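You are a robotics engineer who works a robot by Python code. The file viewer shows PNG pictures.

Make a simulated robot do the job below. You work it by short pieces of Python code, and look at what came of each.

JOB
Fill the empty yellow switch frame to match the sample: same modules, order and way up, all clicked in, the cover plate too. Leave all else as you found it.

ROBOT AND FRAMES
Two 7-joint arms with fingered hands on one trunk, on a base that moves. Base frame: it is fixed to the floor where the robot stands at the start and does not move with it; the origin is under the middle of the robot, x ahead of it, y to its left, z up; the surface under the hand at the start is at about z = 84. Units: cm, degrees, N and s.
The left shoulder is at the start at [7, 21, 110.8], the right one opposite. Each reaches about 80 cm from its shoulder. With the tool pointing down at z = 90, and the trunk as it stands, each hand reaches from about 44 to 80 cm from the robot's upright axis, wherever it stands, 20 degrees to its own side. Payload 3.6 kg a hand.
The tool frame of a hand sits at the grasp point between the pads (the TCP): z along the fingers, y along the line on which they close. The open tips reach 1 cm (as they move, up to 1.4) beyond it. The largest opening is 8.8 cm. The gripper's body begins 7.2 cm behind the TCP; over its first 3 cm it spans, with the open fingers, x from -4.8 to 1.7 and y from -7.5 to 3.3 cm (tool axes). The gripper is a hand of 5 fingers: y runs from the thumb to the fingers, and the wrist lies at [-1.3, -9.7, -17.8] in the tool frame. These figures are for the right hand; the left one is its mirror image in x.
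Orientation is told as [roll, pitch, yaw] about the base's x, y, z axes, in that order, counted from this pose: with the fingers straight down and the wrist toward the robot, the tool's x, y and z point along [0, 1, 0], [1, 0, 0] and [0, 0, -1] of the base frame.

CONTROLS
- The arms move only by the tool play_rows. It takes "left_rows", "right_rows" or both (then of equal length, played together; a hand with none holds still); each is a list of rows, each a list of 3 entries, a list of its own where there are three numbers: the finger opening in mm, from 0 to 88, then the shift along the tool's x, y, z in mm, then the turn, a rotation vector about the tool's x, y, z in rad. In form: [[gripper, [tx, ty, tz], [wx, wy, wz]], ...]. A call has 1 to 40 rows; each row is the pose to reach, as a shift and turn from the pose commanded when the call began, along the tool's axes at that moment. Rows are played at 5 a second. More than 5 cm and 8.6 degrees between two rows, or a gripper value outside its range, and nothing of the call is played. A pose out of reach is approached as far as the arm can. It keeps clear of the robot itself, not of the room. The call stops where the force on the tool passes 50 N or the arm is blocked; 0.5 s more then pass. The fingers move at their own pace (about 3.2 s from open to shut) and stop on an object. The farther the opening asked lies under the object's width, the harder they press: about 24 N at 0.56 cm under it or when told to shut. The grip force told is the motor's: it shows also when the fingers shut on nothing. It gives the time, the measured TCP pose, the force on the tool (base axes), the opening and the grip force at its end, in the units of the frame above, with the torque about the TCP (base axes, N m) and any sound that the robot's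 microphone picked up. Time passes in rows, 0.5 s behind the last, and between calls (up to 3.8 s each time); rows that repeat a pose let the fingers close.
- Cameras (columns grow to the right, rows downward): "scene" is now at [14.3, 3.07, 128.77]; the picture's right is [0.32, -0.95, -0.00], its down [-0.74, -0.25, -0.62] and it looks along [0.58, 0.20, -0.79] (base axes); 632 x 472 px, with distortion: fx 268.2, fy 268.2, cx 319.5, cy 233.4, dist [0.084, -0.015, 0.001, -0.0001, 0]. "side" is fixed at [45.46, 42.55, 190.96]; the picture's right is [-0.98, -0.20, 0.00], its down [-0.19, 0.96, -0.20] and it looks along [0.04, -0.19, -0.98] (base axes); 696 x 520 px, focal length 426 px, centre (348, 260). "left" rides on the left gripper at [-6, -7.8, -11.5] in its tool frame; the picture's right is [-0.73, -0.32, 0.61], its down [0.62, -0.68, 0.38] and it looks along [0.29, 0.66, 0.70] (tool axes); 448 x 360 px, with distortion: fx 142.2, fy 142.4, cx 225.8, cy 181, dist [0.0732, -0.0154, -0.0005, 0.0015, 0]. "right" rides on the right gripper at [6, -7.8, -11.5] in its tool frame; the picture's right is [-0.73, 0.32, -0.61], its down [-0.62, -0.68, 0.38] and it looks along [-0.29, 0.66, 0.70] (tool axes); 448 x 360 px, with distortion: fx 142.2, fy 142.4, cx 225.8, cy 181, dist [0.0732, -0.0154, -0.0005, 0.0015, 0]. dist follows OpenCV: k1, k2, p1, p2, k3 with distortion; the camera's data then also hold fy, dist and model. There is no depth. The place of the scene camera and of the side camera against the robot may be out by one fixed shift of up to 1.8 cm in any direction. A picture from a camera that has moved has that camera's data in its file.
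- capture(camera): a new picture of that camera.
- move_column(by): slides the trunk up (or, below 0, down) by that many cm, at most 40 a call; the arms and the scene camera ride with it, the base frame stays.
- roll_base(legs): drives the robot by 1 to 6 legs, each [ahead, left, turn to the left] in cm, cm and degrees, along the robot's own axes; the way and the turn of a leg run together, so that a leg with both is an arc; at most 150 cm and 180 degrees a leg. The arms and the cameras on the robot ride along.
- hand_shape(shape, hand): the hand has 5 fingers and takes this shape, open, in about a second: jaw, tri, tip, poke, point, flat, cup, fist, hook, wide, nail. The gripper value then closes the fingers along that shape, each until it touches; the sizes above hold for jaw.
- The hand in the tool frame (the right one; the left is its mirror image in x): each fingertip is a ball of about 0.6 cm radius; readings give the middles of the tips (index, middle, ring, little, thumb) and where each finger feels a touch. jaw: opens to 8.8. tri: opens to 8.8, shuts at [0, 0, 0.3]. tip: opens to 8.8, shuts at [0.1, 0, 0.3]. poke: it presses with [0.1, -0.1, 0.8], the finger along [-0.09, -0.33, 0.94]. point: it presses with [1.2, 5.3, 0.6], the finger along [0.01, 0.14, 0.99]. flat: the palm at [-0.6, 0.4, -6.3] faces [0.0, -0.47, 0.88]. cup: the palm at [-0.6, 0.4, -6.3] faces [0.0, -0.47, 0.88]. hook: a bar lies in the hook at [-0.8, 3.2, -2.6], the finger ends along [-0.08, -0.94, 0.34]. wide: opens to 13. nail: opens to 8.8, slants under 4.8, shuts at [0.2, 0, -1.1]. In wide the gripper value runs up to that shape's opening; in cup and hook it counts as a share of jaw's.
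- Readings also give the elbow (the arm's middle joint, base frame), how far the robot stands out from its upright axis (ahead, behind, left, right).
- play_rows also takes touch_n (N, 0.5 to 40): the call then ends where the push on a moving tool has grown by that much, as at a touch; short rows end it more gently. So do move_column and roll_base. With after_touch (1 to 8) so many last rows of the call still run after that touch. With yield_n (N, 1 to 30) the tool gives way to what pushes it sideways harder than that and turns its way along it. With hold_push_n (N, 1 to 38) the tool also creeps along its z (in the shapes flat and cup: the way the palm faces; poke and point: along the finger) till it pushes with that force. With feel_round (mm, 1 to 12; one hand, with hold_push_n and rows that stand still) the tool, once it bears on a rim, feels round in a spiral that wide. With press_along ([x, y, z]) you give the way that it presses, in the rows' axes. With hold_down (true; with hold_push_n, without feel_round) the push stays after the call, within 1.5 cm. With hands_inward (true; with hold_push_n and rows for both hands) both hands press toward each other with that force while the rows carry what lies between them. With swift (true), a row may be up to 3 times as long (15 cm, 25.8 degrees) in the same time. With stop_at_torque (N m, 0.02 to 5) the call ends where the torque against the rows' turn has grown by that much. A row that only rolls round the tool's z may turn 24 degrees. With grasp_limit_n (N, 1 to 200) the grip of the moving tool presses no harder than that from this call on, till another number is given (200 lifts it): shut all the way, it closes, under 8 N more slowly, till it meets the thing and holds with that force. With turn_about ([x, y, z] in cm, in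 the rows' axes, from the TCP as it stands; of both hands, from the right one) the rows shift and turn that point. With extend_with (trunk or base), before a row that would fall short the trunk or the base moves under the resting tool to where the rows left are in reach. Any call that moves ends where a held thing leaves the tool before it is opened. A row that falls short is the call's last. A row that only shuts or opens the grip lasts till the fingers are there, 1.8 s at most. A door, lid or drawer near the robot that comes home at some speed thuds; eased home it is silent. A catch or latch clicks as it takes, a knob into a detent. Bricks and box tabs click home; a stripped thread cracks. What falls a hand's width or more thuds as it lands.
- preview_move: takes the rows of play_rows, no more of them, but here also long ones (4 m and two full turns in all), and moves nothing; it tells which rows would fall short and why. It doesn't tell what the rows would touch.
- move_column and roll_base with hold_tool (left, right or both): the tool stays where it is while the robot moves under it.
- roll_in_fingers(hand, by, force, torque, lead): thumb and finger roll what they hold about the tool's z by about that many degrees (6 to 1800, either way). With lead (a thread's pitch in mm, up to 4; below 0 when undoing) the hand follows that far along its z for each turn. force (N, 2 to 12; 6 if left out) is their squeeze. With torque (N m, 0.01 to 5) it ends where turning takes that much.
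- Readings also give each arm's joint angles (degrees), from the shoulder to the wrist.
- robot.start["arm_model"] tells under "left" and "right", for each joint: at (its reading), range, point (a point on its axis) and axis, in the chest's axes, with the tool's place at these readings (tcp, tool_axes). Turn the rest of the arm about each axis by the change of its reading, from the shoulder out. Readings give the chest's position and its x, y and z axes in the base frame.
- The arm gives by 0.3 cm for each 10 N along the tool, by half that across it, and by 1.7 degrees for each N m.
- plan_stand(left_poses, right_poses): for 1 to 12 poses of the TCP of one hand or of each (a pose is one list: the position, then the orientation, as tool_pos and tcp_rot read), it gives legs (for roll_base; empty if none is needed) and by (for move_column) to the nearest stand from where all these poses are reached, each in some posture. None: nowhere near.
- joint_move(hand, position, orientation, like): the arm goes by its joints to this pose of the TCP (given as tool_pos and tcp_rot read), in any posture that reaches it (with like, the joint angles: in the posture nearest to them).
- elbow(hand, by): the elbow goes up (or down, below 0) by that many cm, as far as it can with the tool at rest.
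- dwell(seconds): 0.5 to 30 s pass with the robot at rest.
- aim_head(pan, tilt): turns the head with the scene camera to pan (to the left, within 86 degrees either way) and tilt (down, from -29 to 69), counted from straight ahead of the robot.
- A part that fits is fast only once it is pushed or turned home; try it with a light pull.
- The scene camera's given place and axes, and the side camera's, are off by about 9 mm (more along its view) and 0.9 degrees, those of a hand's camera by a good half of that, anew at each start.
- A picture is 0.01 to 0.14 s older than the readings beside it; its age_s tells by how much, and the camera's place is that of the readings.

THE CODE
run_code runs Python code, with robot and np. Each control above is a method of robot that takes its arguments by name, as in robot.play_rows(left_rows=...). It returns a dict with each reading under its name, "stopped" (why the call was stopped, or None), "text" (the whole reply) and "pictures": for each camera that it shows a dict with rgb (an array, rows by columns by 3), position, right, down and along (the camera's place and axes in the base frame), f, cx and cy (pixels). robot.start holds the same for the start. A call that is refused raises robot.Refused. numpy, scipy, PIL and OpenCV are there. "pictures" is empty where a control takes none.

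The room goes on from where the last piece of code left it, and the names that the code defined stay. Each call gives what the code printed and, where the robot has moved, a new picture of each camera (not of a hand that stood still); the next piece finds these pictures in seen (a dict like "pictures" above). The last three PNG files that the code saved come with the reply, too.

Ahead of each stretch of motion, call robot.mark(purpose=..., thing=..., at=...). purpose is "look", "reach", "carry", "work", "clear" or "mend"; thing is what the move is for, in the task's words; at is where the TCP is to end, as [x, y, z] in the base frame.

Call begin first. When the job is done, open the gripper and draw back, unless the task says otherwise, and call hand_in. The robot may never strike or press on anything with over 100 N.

Request:
begin()

```text
The code runs in /workdir/runs/start0.
time: 0.0
left_tool_pos: [51.09, 24.91, 100.9]
left_tcp_rot: [0.0, 0.1, 0.0]
left_ft_force: [0.3, 0.3, 0.0]
left_torque: [0.01, 0.01, 0.0]
left_width: 8.79
left_grasp_force: 0.0
left_shape: jaw
left_fingertips: [[-0.51, 4.97, 0.17], [0.89, 5.04, 0.35], [2.3, 4.97, 0.02], [3.52, 4.8, -1.58], [-0.01, -5.0, 0.08]]
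left_joint angles: [91.4, 65.0, -76.1, 118.9, 68.0, -80.9, 53.9]
left_elbow: [22.26, 47.36, 111.67]
right_tool_pos: [54.97, -19.92, 109.16]
right_tcp_rot: [0.1, 0.2, -0.1]
right_ft_force: [0.1, -0.2, 0.4]
right_torque: [-0.01, -0.01, -0.04]
right_width: 8.76
right_grasp_force: 0.0
right_shape: jaw
right_fingertips: [[0.53, 4.92, 0.23], [-0.94, 4.99, 0.29], [-2.26, 4.96, 0.05], [-3.54, 4.78, -1.62], [-0.05, -5.01, 0.08]]
right_joint angles: [114.6, 50.8, -91.8, 104.5, -100.6, 80.9, -125.3]
right_elbow: [26.81, -43.28, 119.89]
trunk travel left (down, up): [-64.4, 29.6]
robot x, y, heading: [0.25, 0.4, -0.0]
stands out: [61.3, 26.7, 54.6, 49.5]
chest position: [0.37, 0.11, 110.79]
chest axes: [[1.0, 0.0, -0.0027], [0.0, 1.0, -0.0002], [0.0027, 0.0002, 1.0]]
head pan, tilt: [18.7, 51.7]
at 0 s; pictures: scene, right, left, side
```

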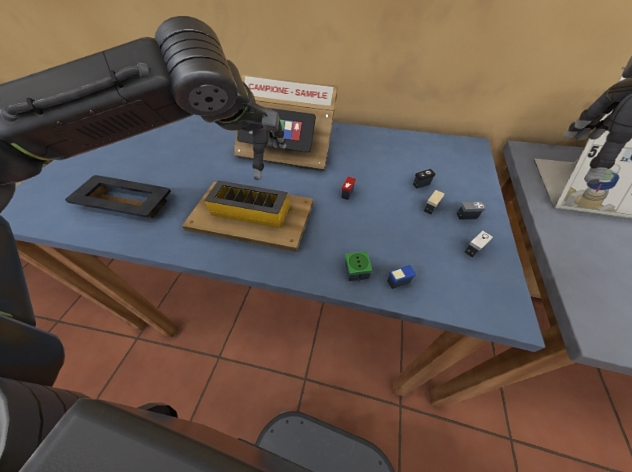

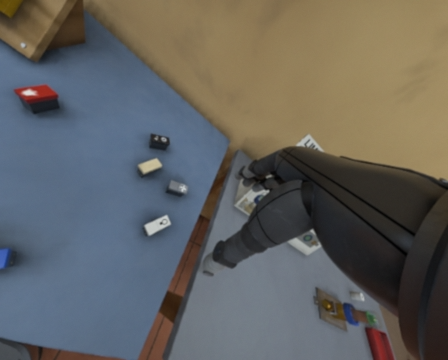

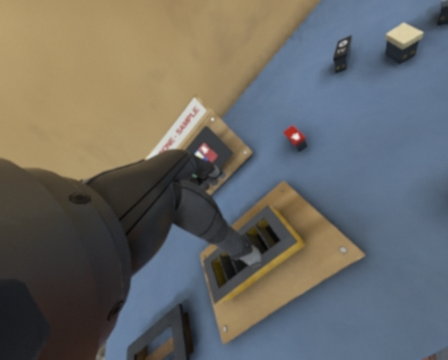

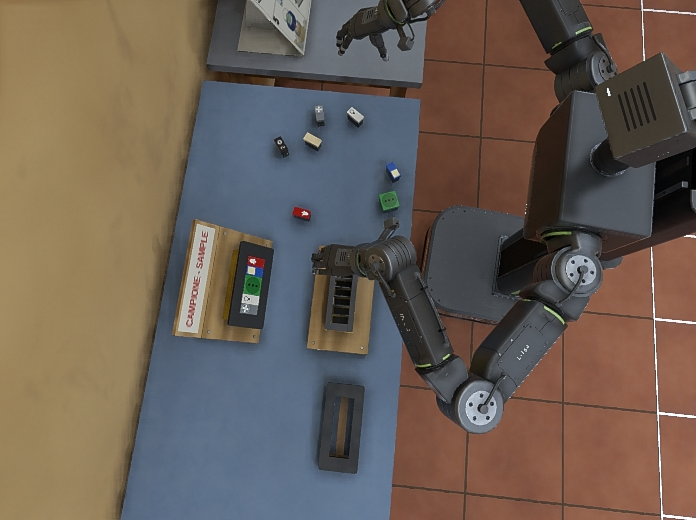

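```python
from PIL import Image
import cv2, os
print(os.getcwd())
print(robot.start.keys())
for k,v in robot.start['pictures'].items():
    print(k,{a:b for a,b in v.items() if a!='rgb'})
print(robot.start['arm_model'])
def crop(img,box,s,name):
    im=Image.fromarray(img).crop(box); im=im.resize((int(im.width*s),int(im.height*s)),Image.BICUBIC); im.save(name)
P=robot.start['pictures']
crop(P['side']['rgb'],(165,205,385,365),5,'a.png')
crop(P['side']['rgb'],(260,90,420,230),7,'b.png')
crop(P['scene']['rgb'],(320,150,520,300),5,'c.png')
```

```text
/workdir/runs/start0
dict_keys(['stopped', 'text', 'time', 'left_tool_pos', 'left_tcp_rot', 'left_ft_force', 'left_torque', 'left_width', 'left_grasp_force', 'left_shape', 'left_fingertips', 'left_joint angles', 'left_elbow', 'right_tool_pos', 'right_tcp_rot', 'right_ft_force', 'right_torque', 'right_width', 'right_grasp_force', 'right_shape', 'right_fingertips', 'right_joint angles', 'right_elbow', 'trunk travel left (down, up)', 'robot x, y, heading', 'stands out', 'chest position', 'chest axes', 'head pan, tilt', 'pictures', 'arm_model'])
scene {'position': array([ 14.3 ,   3.07, 128.77]), 'right': array([ 3.211e-01, -9.471e-01, -6.000e-04]), 'down': array([-0.7449, -0.2521, -0.6177]), 'along': array([ 0.5848,  0.1988, -0.7864]), 'f': 268.2, 'cx': 319.5, 'cy': 233.4, 'fy': 268.2, 'dist': array([ 0.084 , -0.015 ,  0.001 , -0.0001,  0.    ]), 'model': 'radial', 'age_s': 0.021}
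right {'position': array([ 47.17, -13.83, 120.62]), 'right': array([ 0.3242, -0.7275,  0.6048]), 'down': array([-0.6826, -0.6225, -0.3829]), 'along': array([ 0.6549, -0.2887, -0.6983]), 'f': 142.2, 'cx': 225.8, 'cy': 181.0, 'fy': 142.4, 'dist': array([ 0.0732, -0.0154, -0.0005,  0.0015,  0.    ]), 'model': 'radial', 'age_s': 0.025}
left {'position': array([ 43.53,  18.97, 112.33]), 'right': array([-0.323 , -0.7268, -0.6062]), 'down': array([-0.6818,  0.6229, -0.3836]), 'along': array([ 0.6565,  0.2893, -0.6967]), 'f': 142.2, 'cx': 225.8, 'cy': 181.0, 'fy': 142.4, 'dist': array([ 0.0732, -0.0154, -0.0005,  0.0015,  0.    ]), 'model': 'radial', 'age_s': 0.034}
side {'position': array([ 45.46,  42.55, 190.96]), 'right': array([-0.9802, -0.1982,  0.    ]), 'down': array([-0.1943,  0.9608, -0.1979]), 'along': array([ 0.0392, -0.194 , -0.9802]), 'f': 426.2, 'cx': 348.0, 'cy': 260.0, 'age_s': 0.091}
{'left': {'at': [91.42, 65.0, -76.06, 118.95, 68.04, -80.9, 53.9], 'range': [[-66.0, 170.0], [-23.0, 147.0], [-147.0, 147.0], [2.0, 144.0], [-164.0, 164.0], [-81.0, 81.0], [-172.0, 172.0]], 'point': [[6.7, 14.21, 0.04], [6.7, 21.0, 0.04], [10.59, 29.34, 0.15], [22.2, 47.61, 1.17], [29.71, 41.91, 3.68], [40.79, 26.12, 8.16], [44.12, 26.12, 3.78]], 'axis': [[0.0, -1.0, -0.0002], [-0.0275, -0.0002, 0.9996], [-0.4224, -0.9063, -0.0119], [0.245, -0.1016, -0.9642], [-0.5592, 0.7976, -0.2261], [-0.6429, -0.5894, -0.4891], [-0.6052, -0.0004, 0.7961]], 'slides': [False, False, False, False, False, False, False], 'tcp': [50.55, 24.86, -9.58], 'tool_axes': [[-0.0004, 1.0, 0.0001], [1.0, 0.0004, 0.0043], [0.0043, 0.0001, -1.0]]}, 'right': {'at': [114.57, 50.82, -91.78, 104.46, -100.57, 80.93, -125.31], 'range': [[-66.0, 170.0], [-23.0, 147.0], [-147.0, 147.0], [2.0, 144.0], [-164.0, 164.0], [-81.0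, 81.0], [-172.0, 172.0]], 'point': [[6.7, -14.26, 0.03], [6.7, -21.06, 0.03], [11.98, -28.19, 2.46], [26.39, -43.0, 8.99], [33.66, -37.23, 12.01], [44.56, -21.28, 16.38], [47.89, -21.28, 12.0]], 'axis': [[0.0, -1.0, -0.0002], [0.4183, 0.0002, -0.9083], [0.5738, -0.7753, 0.2641], [-0.3962, 0.0194, 0.918], [0.5508, 0.805, 0.2207], [-0.6495, 0.5794, -0.4924], [0.6045, 0.0006, -0.7966]], 'slides': [False, False, False, False, False, False, False], 'tcp': [54.31, -20.01, -1.37], 'tool_axes': [[0.0011, 1.0, 0.0015], [1.0, -0.0011, 0.0033], [0.0033, 0.0015, -1.0]]}}
at 0 s; pictures: a.png, b.png, c.png
```

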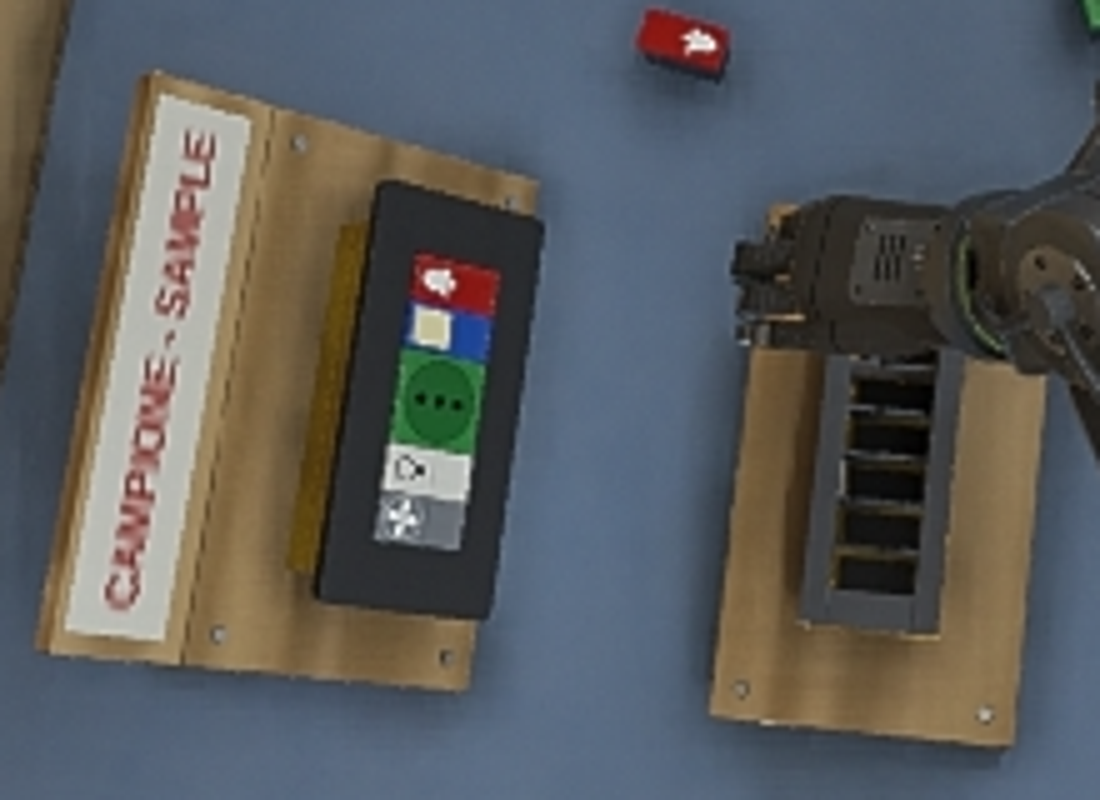

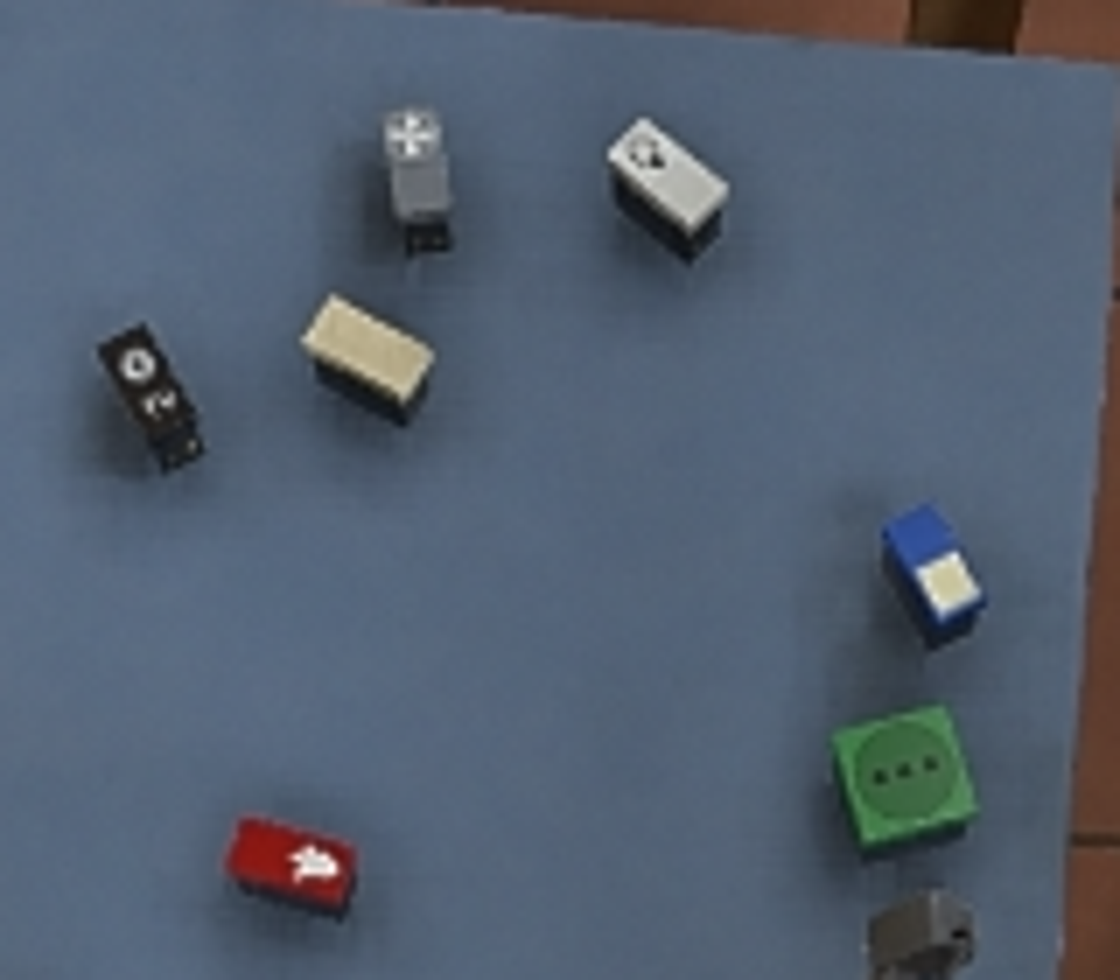

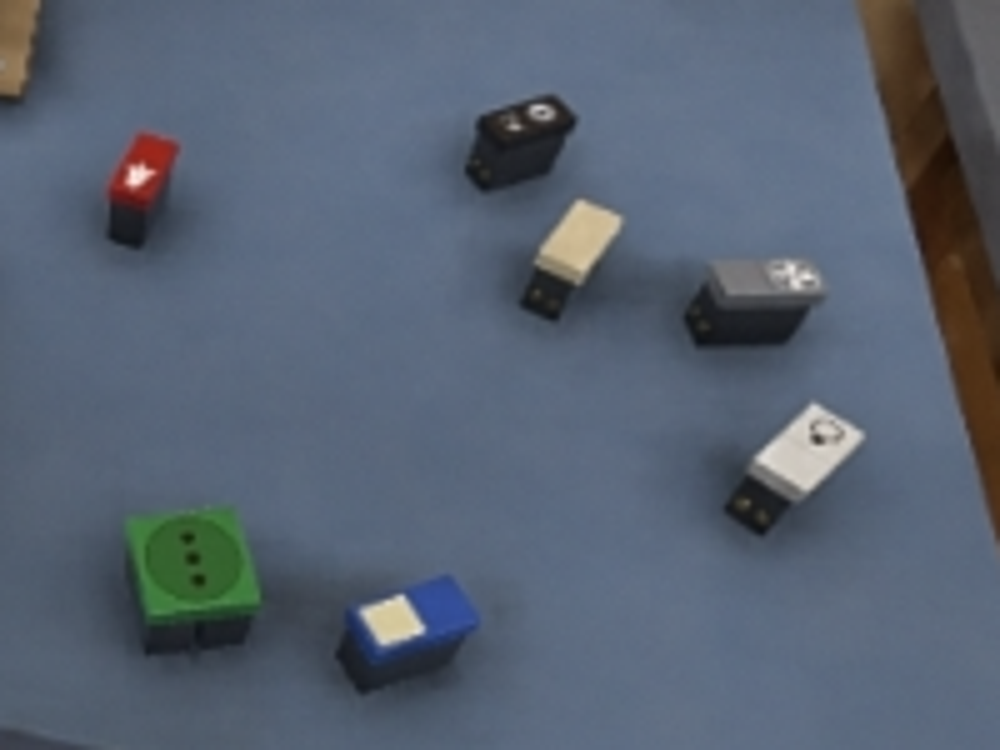

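```python
def grab(cam,n=6):
    ims=[]
    for i in range(n):
        r=robot.capture(camera=cam); p=r['pictures'][cam]; ims.append(p['rgb'].astype(np.float32))
    p=dict(p); p['rgb']=np.clip(np.mean(ims,0),0,255).astype(np.uint8); p['r']={k:v for k,v in r.items() if k!='pictures'}
    p['sd']=float(np.std(ims,0).mean())
    return p
S0={c:grab(c,4) for c in ['scene','side','left','right']}
print({c:S0[c]['sd'] for c in S0}, S0['right']['r'])
crop(S0['scene']['rgb'],(170,160,330,260),7,'a.png')
crop(S0['scene']['rgb'],(50,160,190,235),8,'b.png')
crop(S0['left']['rgb'],(110,170,380,360),4,'c.png')
```

```text
{'scene': 0.6108981966972351, 'side': 0.6022307872772217, 'left': 1.5837050676345825, 'right': 1.836796522140503} {'stopped': None, 'text': 'taken', 'taken': ''}
at 0 s; pictures: a.png, b.png, c.png
```

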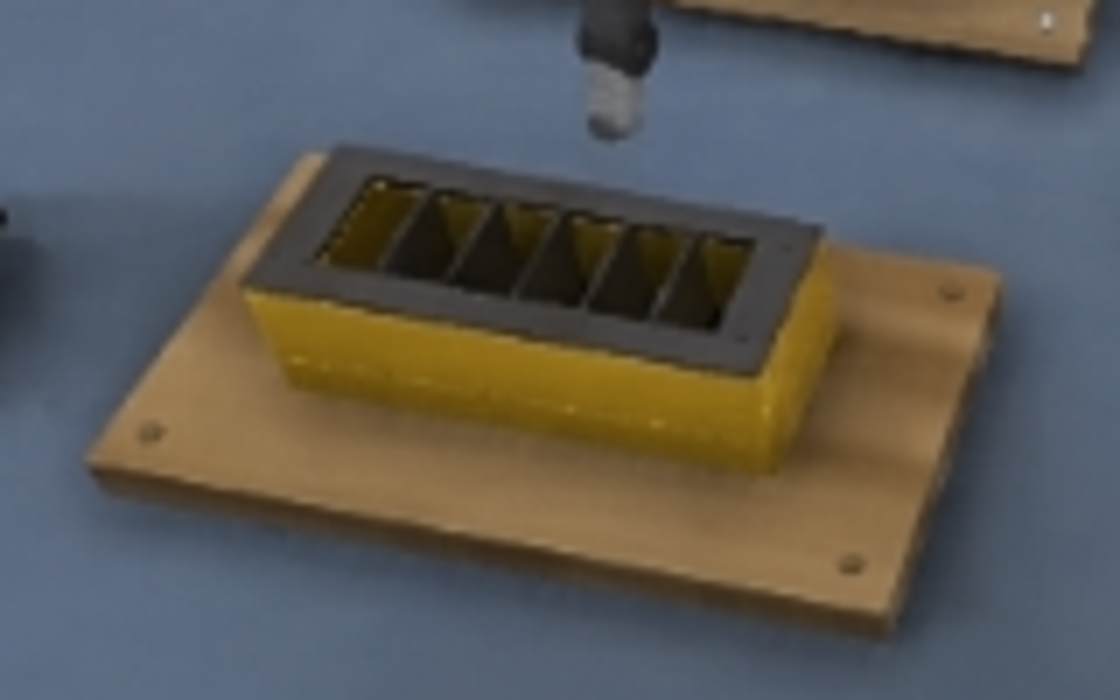

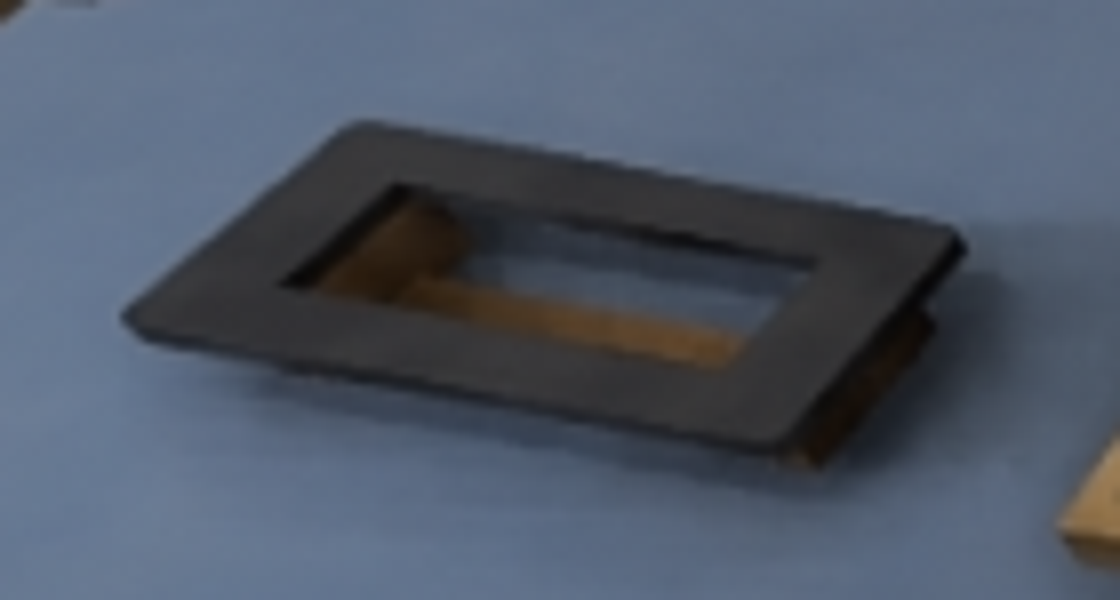

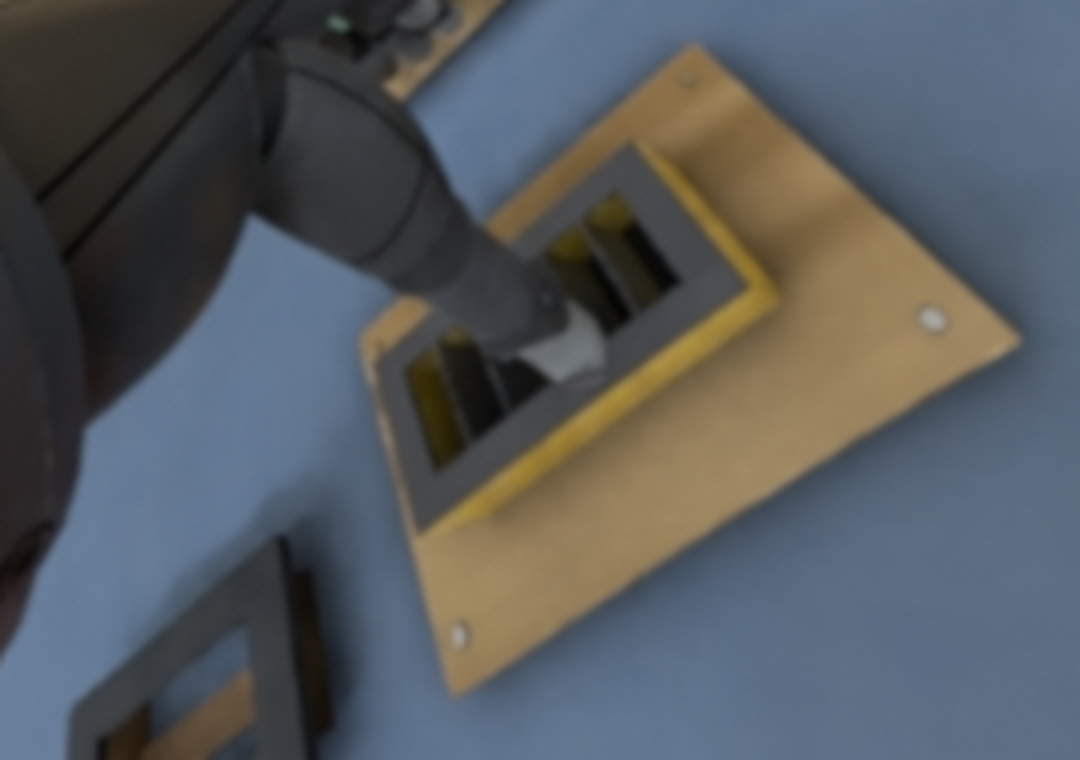

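```python
from scipy.spatial.transform import Rotation as Rot
from scipy.optimize import least_squares
np.set_printoptions(precision=2,suppress=True,linewidth=160)
def camR(p):
    M=np.array([p['right'],p['down'],p['along']],float).T
    U,_,Vt=np.linalg.svd(M); return U@Vt
def KD(p):
    return np.array([[p['f'],0,p['cx']],[0,p.get('fy',p['f']),p['cy']],[0,0,1.]]), np.array(p.get('dist',np.zeros(5)),float)
CORR={c:np.zeros(6) for c in ['scene','side','left','right']}
def pose(p,c,corr=None):
    k=(corr or CORR)[c]; R=camR(p)
    return np.array(p['position'],float)+R@k[:3], R@Rot.from_rotvec(np.radians(k[3:])).as_matrix()
def proj(p,c,X,corr=None):
    o,R=pose(p,c,corr); K,D=KD(p)
    Y=(np.atleast_2d(X)-o)@R; x=Y[:,0]/Y[:,2]; y=Y[:,1]/Y[:,2]; r2=x*x+y*y
    f=1+D[0]*r2+D[1]*r2*r2+D[4]*r2**3
    xd=x*f+2*D[2]*x*y+D[3]*(r2+2*x*x); yd=y*f+D[2]*(r2+2*y*y)+2*D[3]*x*y
    return np.c_[K[0,0]*xd+K[0,2],K[1,1]*yd+K[1,2]]
def ray(p,c,uv,corr=None):
    o,R=pose(p,c,corr); K,D=KD(p)
    n=cv2.undistortPointsIter(np.array(uv,float).reshape(-1,1,2),K,D,None,None,(3,100,1e-9)).reshape(-1,2)
    d=np.c_[n,np.ones(len(n))]@R.T
    return o,d/np.linalg.norm(d,axis=1)[:,None]
def onz(p,c,uv,z):
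    o,d=ray(p,c,uv); return o+d*((z-o[2])/d[:,2])[:,None]
def tri(obs):
    A=np.zeros((3,3));b=np.zeros(3)
    for p,c,uv in obs:
        o,d=ray(p,c,uv); M=np.eye(3)-np.outer(d[0],d[0]); A+=M;b+=M@o
    return np.linalg.solve(A,b)
def uc(x0,y0,s): return lambda X,Y:(x0+(X+.5)/s-.5,y0+(Y+.5)/s-.5)
crop(S0['right']['rgb'],(0,20,220,280),4,'a.png')
crop(S0['left']['rgb'],(180,0,448,180),4,'b.png')
crop(S0['side']['rgb'],(290,320,400,490),6,'c.png')
```

```text
at 0 s; pictures: a.png, b.png, c.png
```

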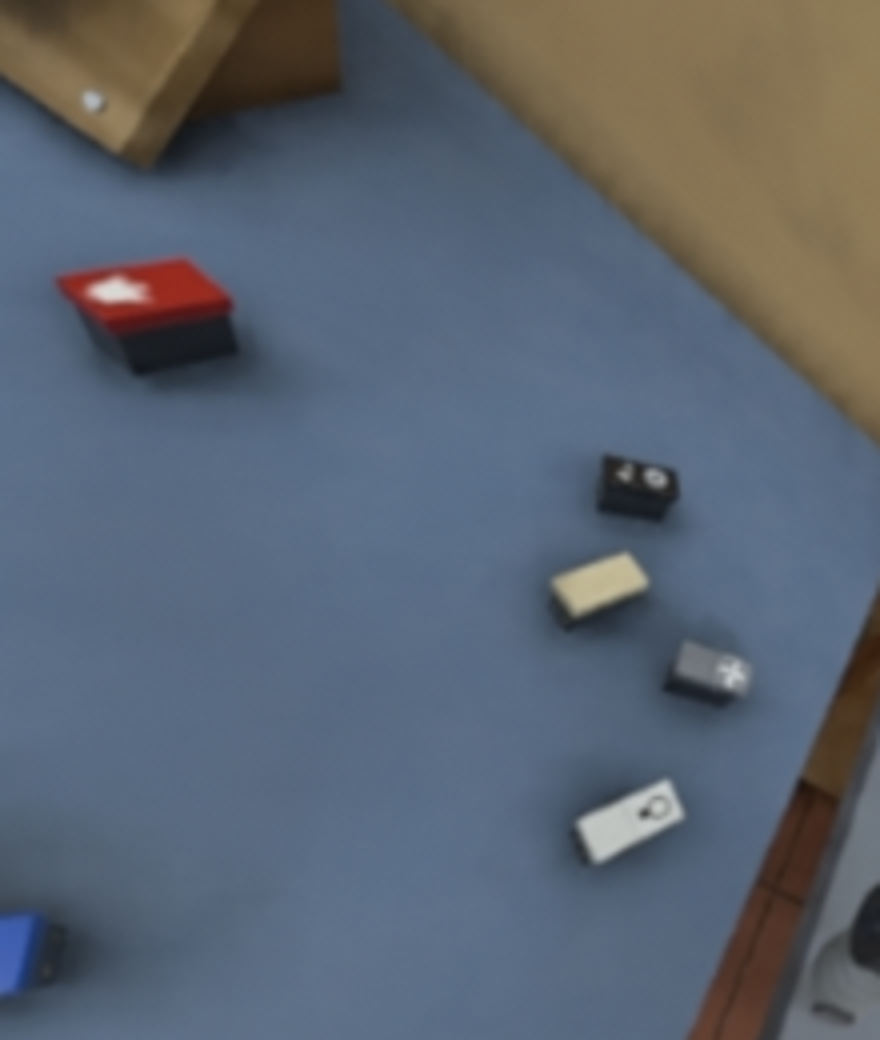

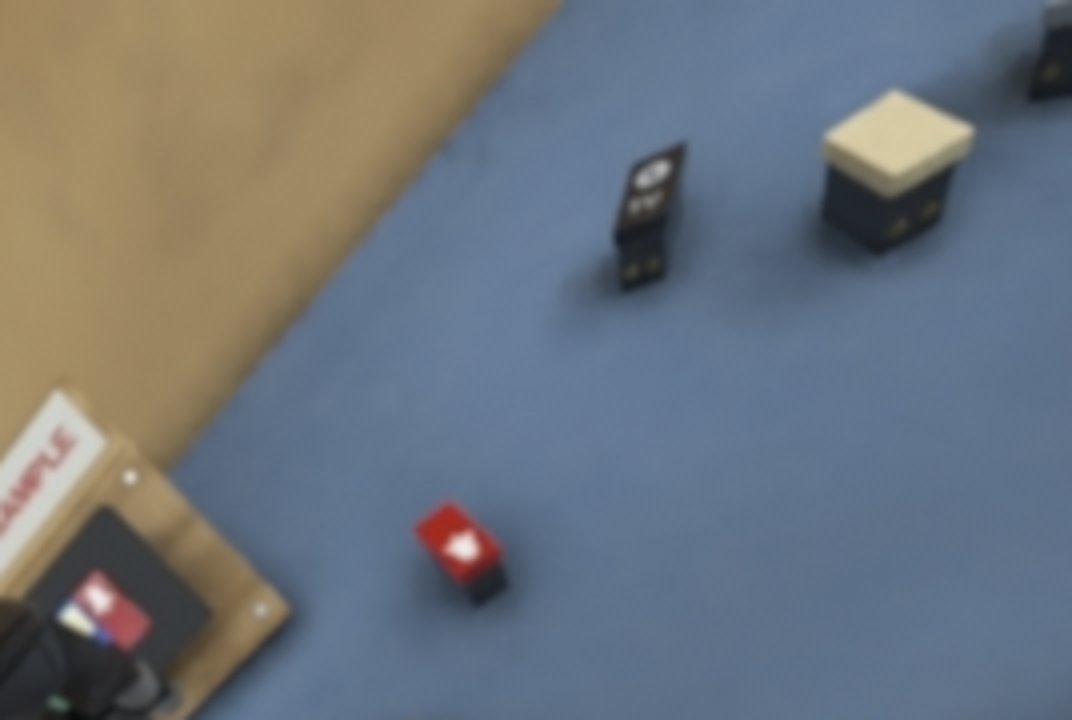

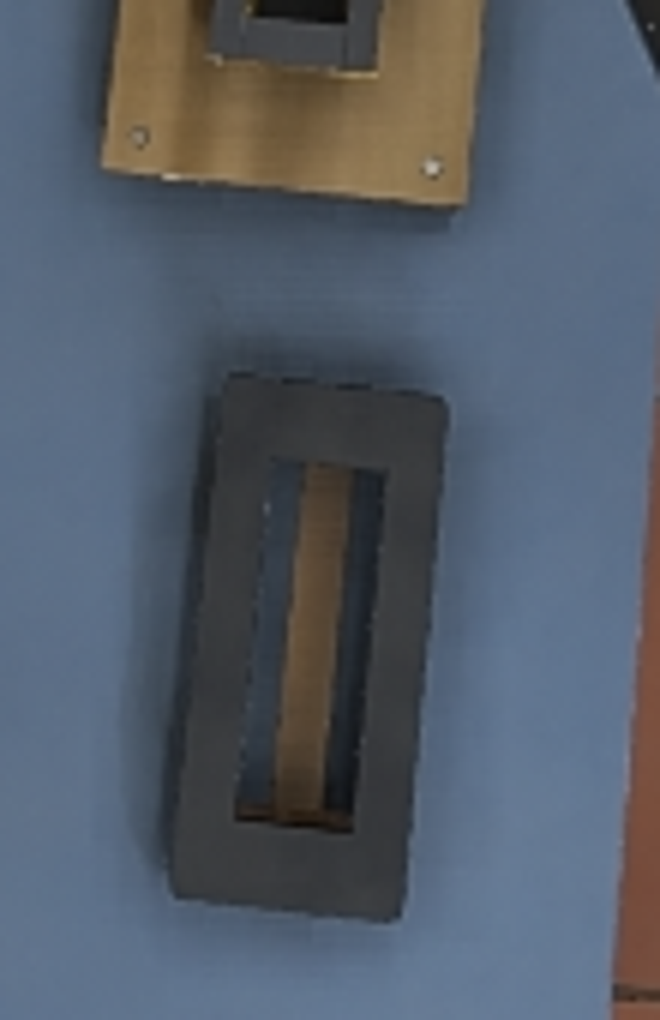

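```python
OBS=[]
def add(p,c,f,d):
    for k,v in d.items(): OBS.append((k,p,c,np.array(f(*v))))
add(S0['scene'],'scene',uc(170,160,7),dict(Ffl=(337,146),Ffr=(824,227),Fnr=(757,376),Fnl=(242,286),Ofl=(372,177),Ofr=(757,241),Onr=(718,331),Onl=(314,263),Bnl=(86,460),Bnr=(890,617),Bfr=(1003,272),Bfl=(305,151),Snl=(150,432),Snr=(851,563),Sfr=(951,292),SS=(1046,21)))
add(S0['left'],'left',uc(110,170,4),dict(Ffr=(633,141),Fnr=(749,288),Fnl=(420,534),Ffl=(376,362),Ofr=(616,190),Onr=(682,282),Onl=(437,472),Ofl=(404,368),Bfr=(696,43),Bnr=(1022,340),Bnl=(455,697),Bfl=(360,335),Sfr=(686,79),Snr=(932,319),Snl=(460,635),Wfr=(246,624),Wfl=(99,737)))
add(S0['side'],'side',uc(165,205,5),dict(Ffl=(802,621),Fnl=(938,633),Ofl=(833,588),Onl=(914,595),Bfl=(711,713),Bnl=(1012,745),Snl=(985,714)))
add(S0['side'],'side',uc(260,90,7),dict(Rfr=(243,815),Rfl=(226,866),Rnr=(358,845),Rnl=(343,897),bell=(315,862),Cfr=(333,294),Cfl=(302,340),Cnr=(434,352),Cnl=(405,397),tv=(138,366),fan=(412,134),Lfr=(643,117),Lfl=(608,156),Lnr=(729,187),Lnl=(694,228),gc=(905,771),gf=(880,777),gn=(931,764),pil=(948,584)))
add(S0['scene'],'scene',uc(320,150,5),dict(Rfl=(140,132),Rfr=(180,141),Rnr=(149,195),Rnl=(108,187),bell=(139,175),Cfl=(581,199),Cfr=(623,214),Cnr=(577,272),Cnl=(535,256),tv=(541,112),fan=(794,274),Lfl=(815,403),Lfr=(864,432),Lnr=(800,489),Lnl=(752,459),gc=(193,558),gf=(188,538),gn=(198,580),pil=(392,620)))
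add(S0['right'],'right',uc(0,20,4),dict(Rnl=(56,279),Rfl=(188,259),Rfr=(234,299),Rnr=(104,321),bell=(117,291),Cfl=(629,552),Cfr=(649,581),Cnr=(574,614),Cnl=(552,582),tv=(656,479),fan=(733,673),Lfl=(669,779),Lfr=(686,817),Lnr=(597,864),Lnl=(577,824),SS=(93,101)))
add(S0['left'],'left',uc(180,0,4),dict(Rfl=(416,527),Rfr=(451,502),Rnr=(502,548),Rnl=(464,577),bell=(463,546),Cfl=(825,138),Cfr=(896,90),Cnr=(975,130),Cnl=(893,178),tv=(652,174),SS=(260,609)))
add(S0['side'],'side',uc(290,320,6),dict(Wfr=(274,458),Wnr=(388,470),Wnl=(353,833),Wfl=(234,820)))
add(S0['scene'],'scene',uc(50,160,8),dict(Wfl=(393,182),Wfr=(820,261),Wnr=(728,371),Wnl=(277,286)))
names=sorted({o[0] for o in OBS})
X0={n:tri([(p,c,uv) for k,p,c,uv in OBS if k==n]) for n in names}
R0=np.array([[0,1,0],[1,0,0],[0,0,-1.]]).T
def toolR(rpy): return Rot.from_euler('xyz',rpy,degrees=True).as_matrix()@R0
st=robot.start
thumbL=np.array(st['left_tool_pos'])+toolR(st['left_tcp_rot'])@np.array(st['left_fingertips'][4])
cams=['scene','side','left','right']
SIG={'scene':[.8,.8,1,.6,.6,.6],'side':[.8,.8,1,.6,.6,.6],'left':[.3,.3,.4,.35,.35,.35],'right':[.3,.3,.4,.35,.35,.35]}
def res(v):
    corr={c:v[6*i:6*i+6] for i,c in enumerate(cams)}; X=dict(zip(names,v[24:].reshape(-1,3)))
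    r=[(proj(p,c,X[k],corr)[0]-uv)/.4 for k,p,c,uv in OBS]
    r+=[corr[c]/SIG[c] for c in cams]
    r.append((proj(S0['scene'],'scene',thumbL,corr)[0]-uc(170,160,7)(612,118))/1.)
    return np.concatenate(r)
s=least_squares(res,np.r_[np.zeros(24),np.array([X0[n] for n in names]).ravel()],loss='soft_l1')
for i,c in enumerate(cams): CORR[c]=s.x[6*i:6*i+6]; print(c,CORR[c])
X=dict(zip(names,s.x[24:].reshape(-1,3)))
for n in names: print(n,X0[n],X[n])
print(np.sqrt(np.mean(s.fun[:2*len(OBS)]**2))*.4)
```

```text
scene [-0.01 -1.81 -2.48  0.09  0.68  0.02]
side [-0.16 -0.11 -0.78  0.23 -0.2   0.36]
left [-0.19  0.01 -0.77 -0.1  -0.18  0.04]
right [-0.42 -0.05  0.35  0.03  0.01 -0.08]
Bfl [55.78 44.92 84.05] [55.99 44.51 86.  ]
Bfr [59.85 19.45 82.03] [58.28 18.87 86.08]
Bnl [40.95 43.63 83.69] [41.29 43.17 85.78]
Bnr [43.88 17.76 82.36] [43.64 17.52 85.68]
Cfl [68.27 -7.9  86.74] [68.28 -8.19 88.1 ]
Cfr [67.48 -9.82 86.93] [ 67.48 -10.06  88.32]
Cnl [63.97 -6.39 86.62] [64.04 -6.66 88.05]
Cnr [63.21 -8.29 86.76] [63.24 -8.52 88.25]
Ffl [52.04 39.83 88.7 ] [52.27 39.46 90.64]
Ffr [55.98 24.56 85.58] [53.64 23.2  90.93]
Fnl [45.56 39.23 88.6 ] [45.82 38.83 90.65]
Fnr [48.28 23.66 86.38] [47.29 22.72 90.75]
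Lfl [ 58.86 -18.09  85.1 ] [ 58.46 -17.84  88.25]
Lfr [ 57.8  -20.03  85.02] [ 57.4  -19.63  88.27]
Lnl [ 54.79 -15.67  85.13] [ 54.61 -15.52  88.2 ]
Lnr [ 53.78 -17.57  85.14] [ 53.62 -17.31  88.27]
Ofl [50.98 38.02 88.83] [51.22 37.67 90.79]
Ofr [54.64 26.54 85.4 ] [52.32 24.86 91.01]
Onl [47.04 37.68 88.65] [47.26 37.28 90.73]
Onr [49.7  25.75 86.21] [48.36 24.47 91.02]
Rfl [66.27 12.91 87.05] [66.54 12.54 88.16]
Rfr [66.14 10.92 86.98] [66.38 10.55 88.08]
Rnl [61.86 13.3  87.03] [62.18 12.94 88.08]
Rnr [61.72 11.32 87.09] [61.97 10.96 88.17]
SS [71.19 21.99 85.5 ] [71.13 21.56 86.74]
Sfr [58.96 21.12 81.19] [57.21 20.36 85.66]
Snl [42.53 42.44 83.83] [42.82 41.97 85.97]
Snr [45.33 19.55 82.47] [44.95 19.13 86.06]
Wfl [45.4  68.02 85.27] [45.73 67.45 87.16]
Wfr [46.49 54.64 85.39] [46.74 54.11 87.37]
Wnl [40.46 67.56 84.59] [41.24 66.99 87.14]
Wnr [41.71 54.08 84.61] [42.46 53.72 87.1 ]
bell [63.1  12.23 87.12] [63.34 11.89 88.25]
fan [ 66.48 -17.35  85.41] [ 65.9  -17.21  88.33]
gc [42.27  4.57 86.27] [42.98  4.33 88.1 ]
gf [43.12  4.95 86.19] [43.83  4.72 88.06]
gn [41.37  4.15 86.34] [42.08  3.92 88.12]
pil [42.03 -2.84 86.31] [42.71 -3.2  88.09]
tv [74.03 -5.62 86.94] [74.08 -5.94 88.26]
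0.22623968121366156
at 0 s; pictures: none, as the robot has not moved
```

```python
AM=robot.start['arm_model']
def rodr(a,t):
    K=np.array([[0,-a[2],a[1]],[a[2],0,-a[0]],[-a[1],a[0],0]]); return np.eye(3)+np.sin(t)*K+(1-np.cos(t))*K@K
def fk(h,q,jac=False):
    m=AM[h]; R=np.eye(3); t=np.zeros(3); ax=[];pt=[]
    for i in range(7):
        a=np.array(m['axis'][i]); a=a/np.linalg.norm(a); p=np.array(m['point'][i])
        ax.append(R@a); pt.append(R@p+t)
        Ri=rodr(a,np.radians(q[i]-m['at'][i])); t=R@(p-Ri@p)+t; R=R@Ri
    P=R@np.array(m['tcp'])+t; T=R@np.array(m['tool_axes']).T
    if jac: return P,T,np.array([np.r_[np.cross(a,P-p),a*20] for a,p in zip(ax,pt)]).T,pt
    return P,T
rng=np.random.default_rng(0)
def ik(h,pos,R,chest,q0=None,tries=6,marg=3,head=0):
    m=AM[h]; lo,hi=np.array(m['range']).T; lo=lo+marg;hi=hi-marg
    Rz=rodr([0,0,1],np.radians(head)); pos=Rz.T@(np.array(pos)-chest); R=Rz.T@R
    for k in range(tries):
        q=np.array(q0 if q0 is not None else m['at'],float) if k==0 else np.r_[rng.uniform([20,10,-100,30],[110,80,0,110]),rng.uniform(lo[4:],hi[4:])]
        q=np.clip(q,lo,hi)
        for it in range(60):
            P,T,J,_=fk(h,q,True); e=np.r_[pos-P,20*cv2.Rodrigues(R@T.T)[0].ravel()]
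            if np.linalg.norm(e)<.1: return q
            free=np.ones(7,bool)
            for _ in range(3):
                Jf=J*free; dq=np.degrees(Jf.T@np.linalg.solve(Jf@Jf.T+1*np.eye(6),e))
                bad=((q<=lo)&(dq<0))|((q>=hi)&(dq>0))
                if not bad.any(): break
                free&=~bad
            q=np.clip(q+dq*min(1,25/max(1e-9,np.abs(dq).max())),lo,hi)
    return None
f=uc(260,90,7)
for n,pts in dict(fan=[(384,110),(437,106),(450,205),(395,210)],blue=[(881,528),(930,501),(987,595),(940,622)],green=[(831,730),(943,703),(979,808),(867,840)]).items():
    print(n,onz(S0['side'],'side',[f(*p) for p in pts],88.2))
locs=dict(fan=(65.6,-16.1,87.7),white=(56,-17.6,87.7),green=(43,4.3,87.7),blue=(43.3,-4.1,87.7),red=(64.3,11.75,87.7),b1=(49.3,36.6,93),b6=(50.3,25.6,93),plate=(44,60.6,87))
import time
t0=time.time()
for dz in (0,15,28):
  for h in ('right','left'):
    for n,p in locs.items():
        print(dz,h,n.ljust(6),''.join(('#' if ik(h,p,toolR([0,0,y]),np.array([.37,.11,110.8+dz]),tries=3) is not None else '.')+('|' if y in(-105,-15,75) else '') for y in range(-180,181,15)))
print(time.time()-t0)
```

```text
fan [[ 67.21 -18.07  88.2 ]
 [ 65.25 -18.62  88.2 ]
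 [ 63.92 -14.65  88.2 ]
 [ 65.93 -14.04  88.2 ]]
blue [[45.52 -4.83 88.2 ]
 [43.92 -6.23 88.2 ]
 [41.21 -2.97 88.2 ]
 [42.73 -1.59 88.2 ]]
green [[45.92  3.31 88.2 ]
 [42.08  1.5  88.2 ]
 [40.1   5.23 88.2 ]
 [43.89  7.21 88.2 ]]
0 right fan    ......|.#####|######|.......
0 right white  ......|.#####|###.##|###....
0 right green  ......|..####|######|#####..
0 right blue   .....#|######|######|####...
0 right red    ......|.....#|###...|.......
0 right b1     ......|......|......|.......
0 right b6     ......|......|..####|#......
0 right plate  ......|......|......|.......
0 left fan    ......|......|......|.......
0 left white  ......|######|#.....|.......
0 left green  ######|######|######|#.....#
0 left blue   .#####|######|#####.|.......
0 left red    ......|######|#####.|.......
0 left b1     ......|######|#####.|..##...
0 left b6     ....##|######|#####.|.......
0 left plate  ......|...###|######|###....
15 right fan    ......|.#####|#####.|.......
15 right white  ......|######|######|##.....
15 right green  #.....|..####|######|#####.#
15 right blue   .#..##|######|######|####.#.
15 right red    ......|......|.##...|.......
15 right b1     ......|......|......|.......
15 right b6     ......|......|...###|.......
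15 right plate  ......|......|......|.......
15 left fan    ......|......|......|.......
15 left white  ......|.#####|#.....|.......
15 left green  ######|######|#####.|##..#.#
15 left blue   ######|######|#####.|......#
15 left red    ......|.#####|######|.......
15 left b1     ....##|######|######|#.#..#.
15 left b6     ...###|######|######|#......
15 left plate  ......|....##|######|#####..
28 right fan    ......|.....#|##....|.......
28 right white  ......|######|######|.......
28 right green  ......|..####|##.###|##.##..
28 right blue   .....#|######|######|#.##.#.
28 right red    ......|......|......|.......
28 right b1     ......|......|......|.......
28 right b6     ......|......|......|.......
28 right plate  ......|......|......|.......
28 left fan    ......|......|......|.......
28 left white  ......|......|......|.......
28 left green  ######|######|######|#.....#
28 left blue   ..####|######|#####.|.......
28 left red    ......|....##|###...|.......
28 left b1     .....#|######|######|####...
28 left b6     ...###|######|######|#####..
28 left plate  ......|......|######|##.....
46.34534001350403
at 0 s; pictures: none, as the robot has not moved
```

```python
print('table edge',onz(S0['side'],'side',[(420,99),(400,350),(390,519),(203,81)],84.3))
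print('base',onz(S0['side'],'side',[(424,260),(445,208),(437,312)],25))
print('legs',onz(S0['scene'],'scene',[(172,333),(140,326),(400,392),(437,401)],0))
for bx,by,dz in ((10,28,0),(10,28,10),(13,30,10),(13,33,15)):
    for n,p in locs.items():
        h='left' if n=='plate' else 'right'
        print((bx,by,dz),h,n.ljust(6),''.join(('#' if ik(h,p,toolR([0,0,y]),np.array([bx+.37,by+.11,110.8+dz]),tries=4) is not None else '.')+('|' if y in(-105,-15,75) else '') for y in range(-180,181,15)))
print(robot.plan_stand(right_poses=[[64.3,11.75,87.9,0,0,85],[50.3,25.6,92,0,0,-85],[50.3,25.6,97,0,0,-85],[65.6,-16.1,87.9,0,0,-73],[49.3,36.6,92,0,0,5],[49.3,36.6,97,0,0,5],[43.3,-4,87.9,0,0,130],[43,4.3,87.9,0,0,25],[56,-17.6,87.9,0,0,-31]])['text'])
```

```text
table edge [[ 39.51 -27.85  84.3 ]
 [ 33.42  40.76  84.3 ]
 [ 29.28  78.48  84.3 ]
 [100.5  -21.78  84.3 ]]
base [[ 23.23   3.23  25.  ]
 [ 18.23 -19.9   25.  ]
 [ 15.01  22.68  25.  ]]
legs [[ 34.44  81.59   0.  ]
 [ 32.92  97.71   0.  ]
 [ 43.79 -23.85   0.  ]
 [ 45.73 -38.38   0.  ]]
(10, 28, 0) right fan    ....##|######|######|.......
(10, 28, 0) right white  ..#.#.|..####|######|#......
(10, 28, 0) right green  #.....|......|....##|######.
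(10, 28, 0) right blue   ......|......|..####|###.###
(10, 28, 0) right red    ......|.#####|###.##|###....
(10, 28, 0) right b1     ......|...###|######|######.
(10, 28, 0) right b6     .....#|######|######|######.
(10, 28, 0) left plate  ##.###|#####.|......|....##.
(10, 28, 10) right fan    ....##|######|######|.......
(10, 28, 10) right white  .##.#.|######|######|.......
(10, 28, 10) right green  #####.|......|...###|#######
(10, 28, 10) right blue   ##....|......|######|#######
(10, 28, 10) right red    ......|######|######|####...
(10, 28, 10) right b1     #.....|....##|######|#######
(10, 28, 10) right b6     ######|######|######|#######
(10, 28, 10) left plate  ######|######|##....|......#
(13, 30, 10) right fan    ....##|######|######|.......
(13, 30, 10) right white  ##..##|######|######|#......
(13, 30, 10) right green  ####..|......|...###|#######
(13, 30, 10) right blue   #..#..|......|.#####|#######
(13, 30, 10) right red    ......|######|######|####...
(13, 30, 10) right b1     ##....|....##|######|####.##
(13, 30, 10) right b6     ######|######|######|#######
(13, 30, 10) left plate  ######|######|......|.....##
(13, 33, 15) right fan    ...###|######|#####.|.......
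(13, 33, 15) right white  .#.###|######|######|#......
(13, 33, 15) right green  ####..|......|######|#######
(13, 33, 15) right blue   ##....|...###|######|#######
(13, 33, 15) right red    .....#|######|######|####...
(13, 33, 15) right b1     ####..|...###|######|##.###.
(13, 33, 15) right b6     ######|######|######|#####.#
(13, 33, 15) left plate  ######|######|###...|....###
legs: [[15.0, 22.5, 0.0]]
by: 20.0
at 0 s; pictures: scene, side
```

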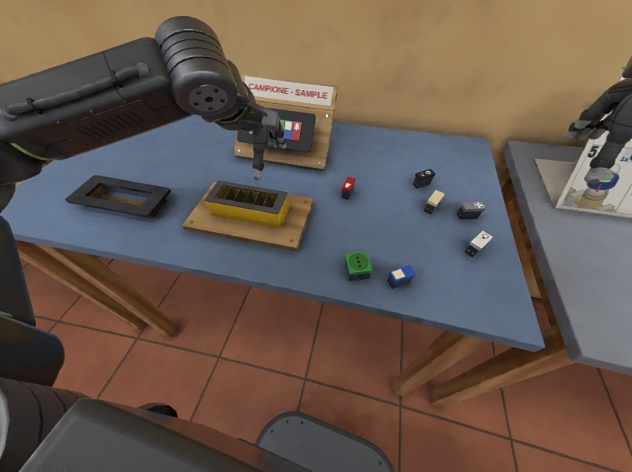

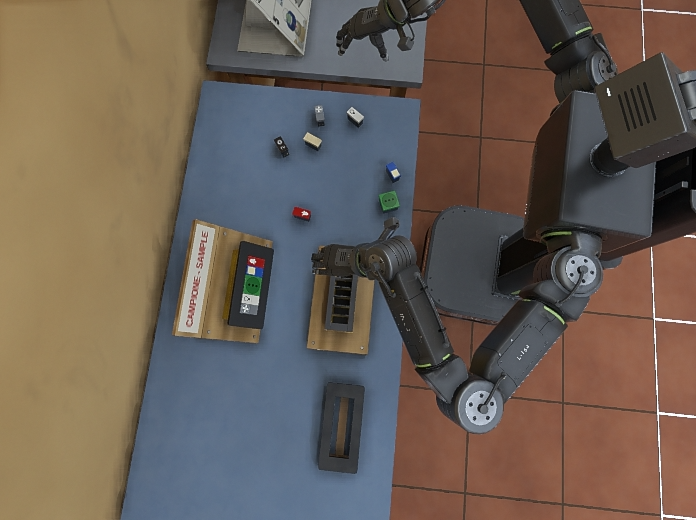

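```python
Z={}
for h in ('left','right'):
    P,T,J,pt=fk(h,np.zeros(7),True); ax=J[3:].T/20
    q4=np.linspace(0,150,301); W=np.array([fk(h,[0,0,0,a,0,0,0],True)[3][5] for a in q4])
    Z[h]=dict(T=T,ax=ax,S=pt[1],E=pt[3],w=T.T@(pt[5]-P),q4=q4,W=W,d=np.linalg.norm(W-pt[1],axis=1))
    print(h,ax.round(3).tolist(),Z[h]['w'],Z[h]['d'][::30])
```

```text
left [[0.0, -1.0, -0.0], [1.0, -0.0, 0.003], [-0.003, -0.0, 1.0], [0.0, -1.0, -0.0], [-0.003, -0.0, 1.0], [0.0, -1.0, -0.0], [-0.003, -0.0, 1.0]] [  1.26  -9.68 -17.78] [59.79 60.04 59.26 57.47 54.7  50.99 46.41 41.04 34.96 28.29 21.15]
right [[0.0, -1.0, -0.0], [-1.0, 0.0, -0.003], [0.003, 0.0, -1.0], [0.0, -1.0, -0.0], [0.003, 0.0, -1.0], [0.0, -1.0, -0.0], [0.003, 0.0, -1.0]] [ -1.26  -9.69 -17.79] [59.8  60.05 59.27 57.48 54.7  51.   46.42 41.04 34.97 28.3  21.16]
at 0 s; pictures: none, as the robot has not moved
```

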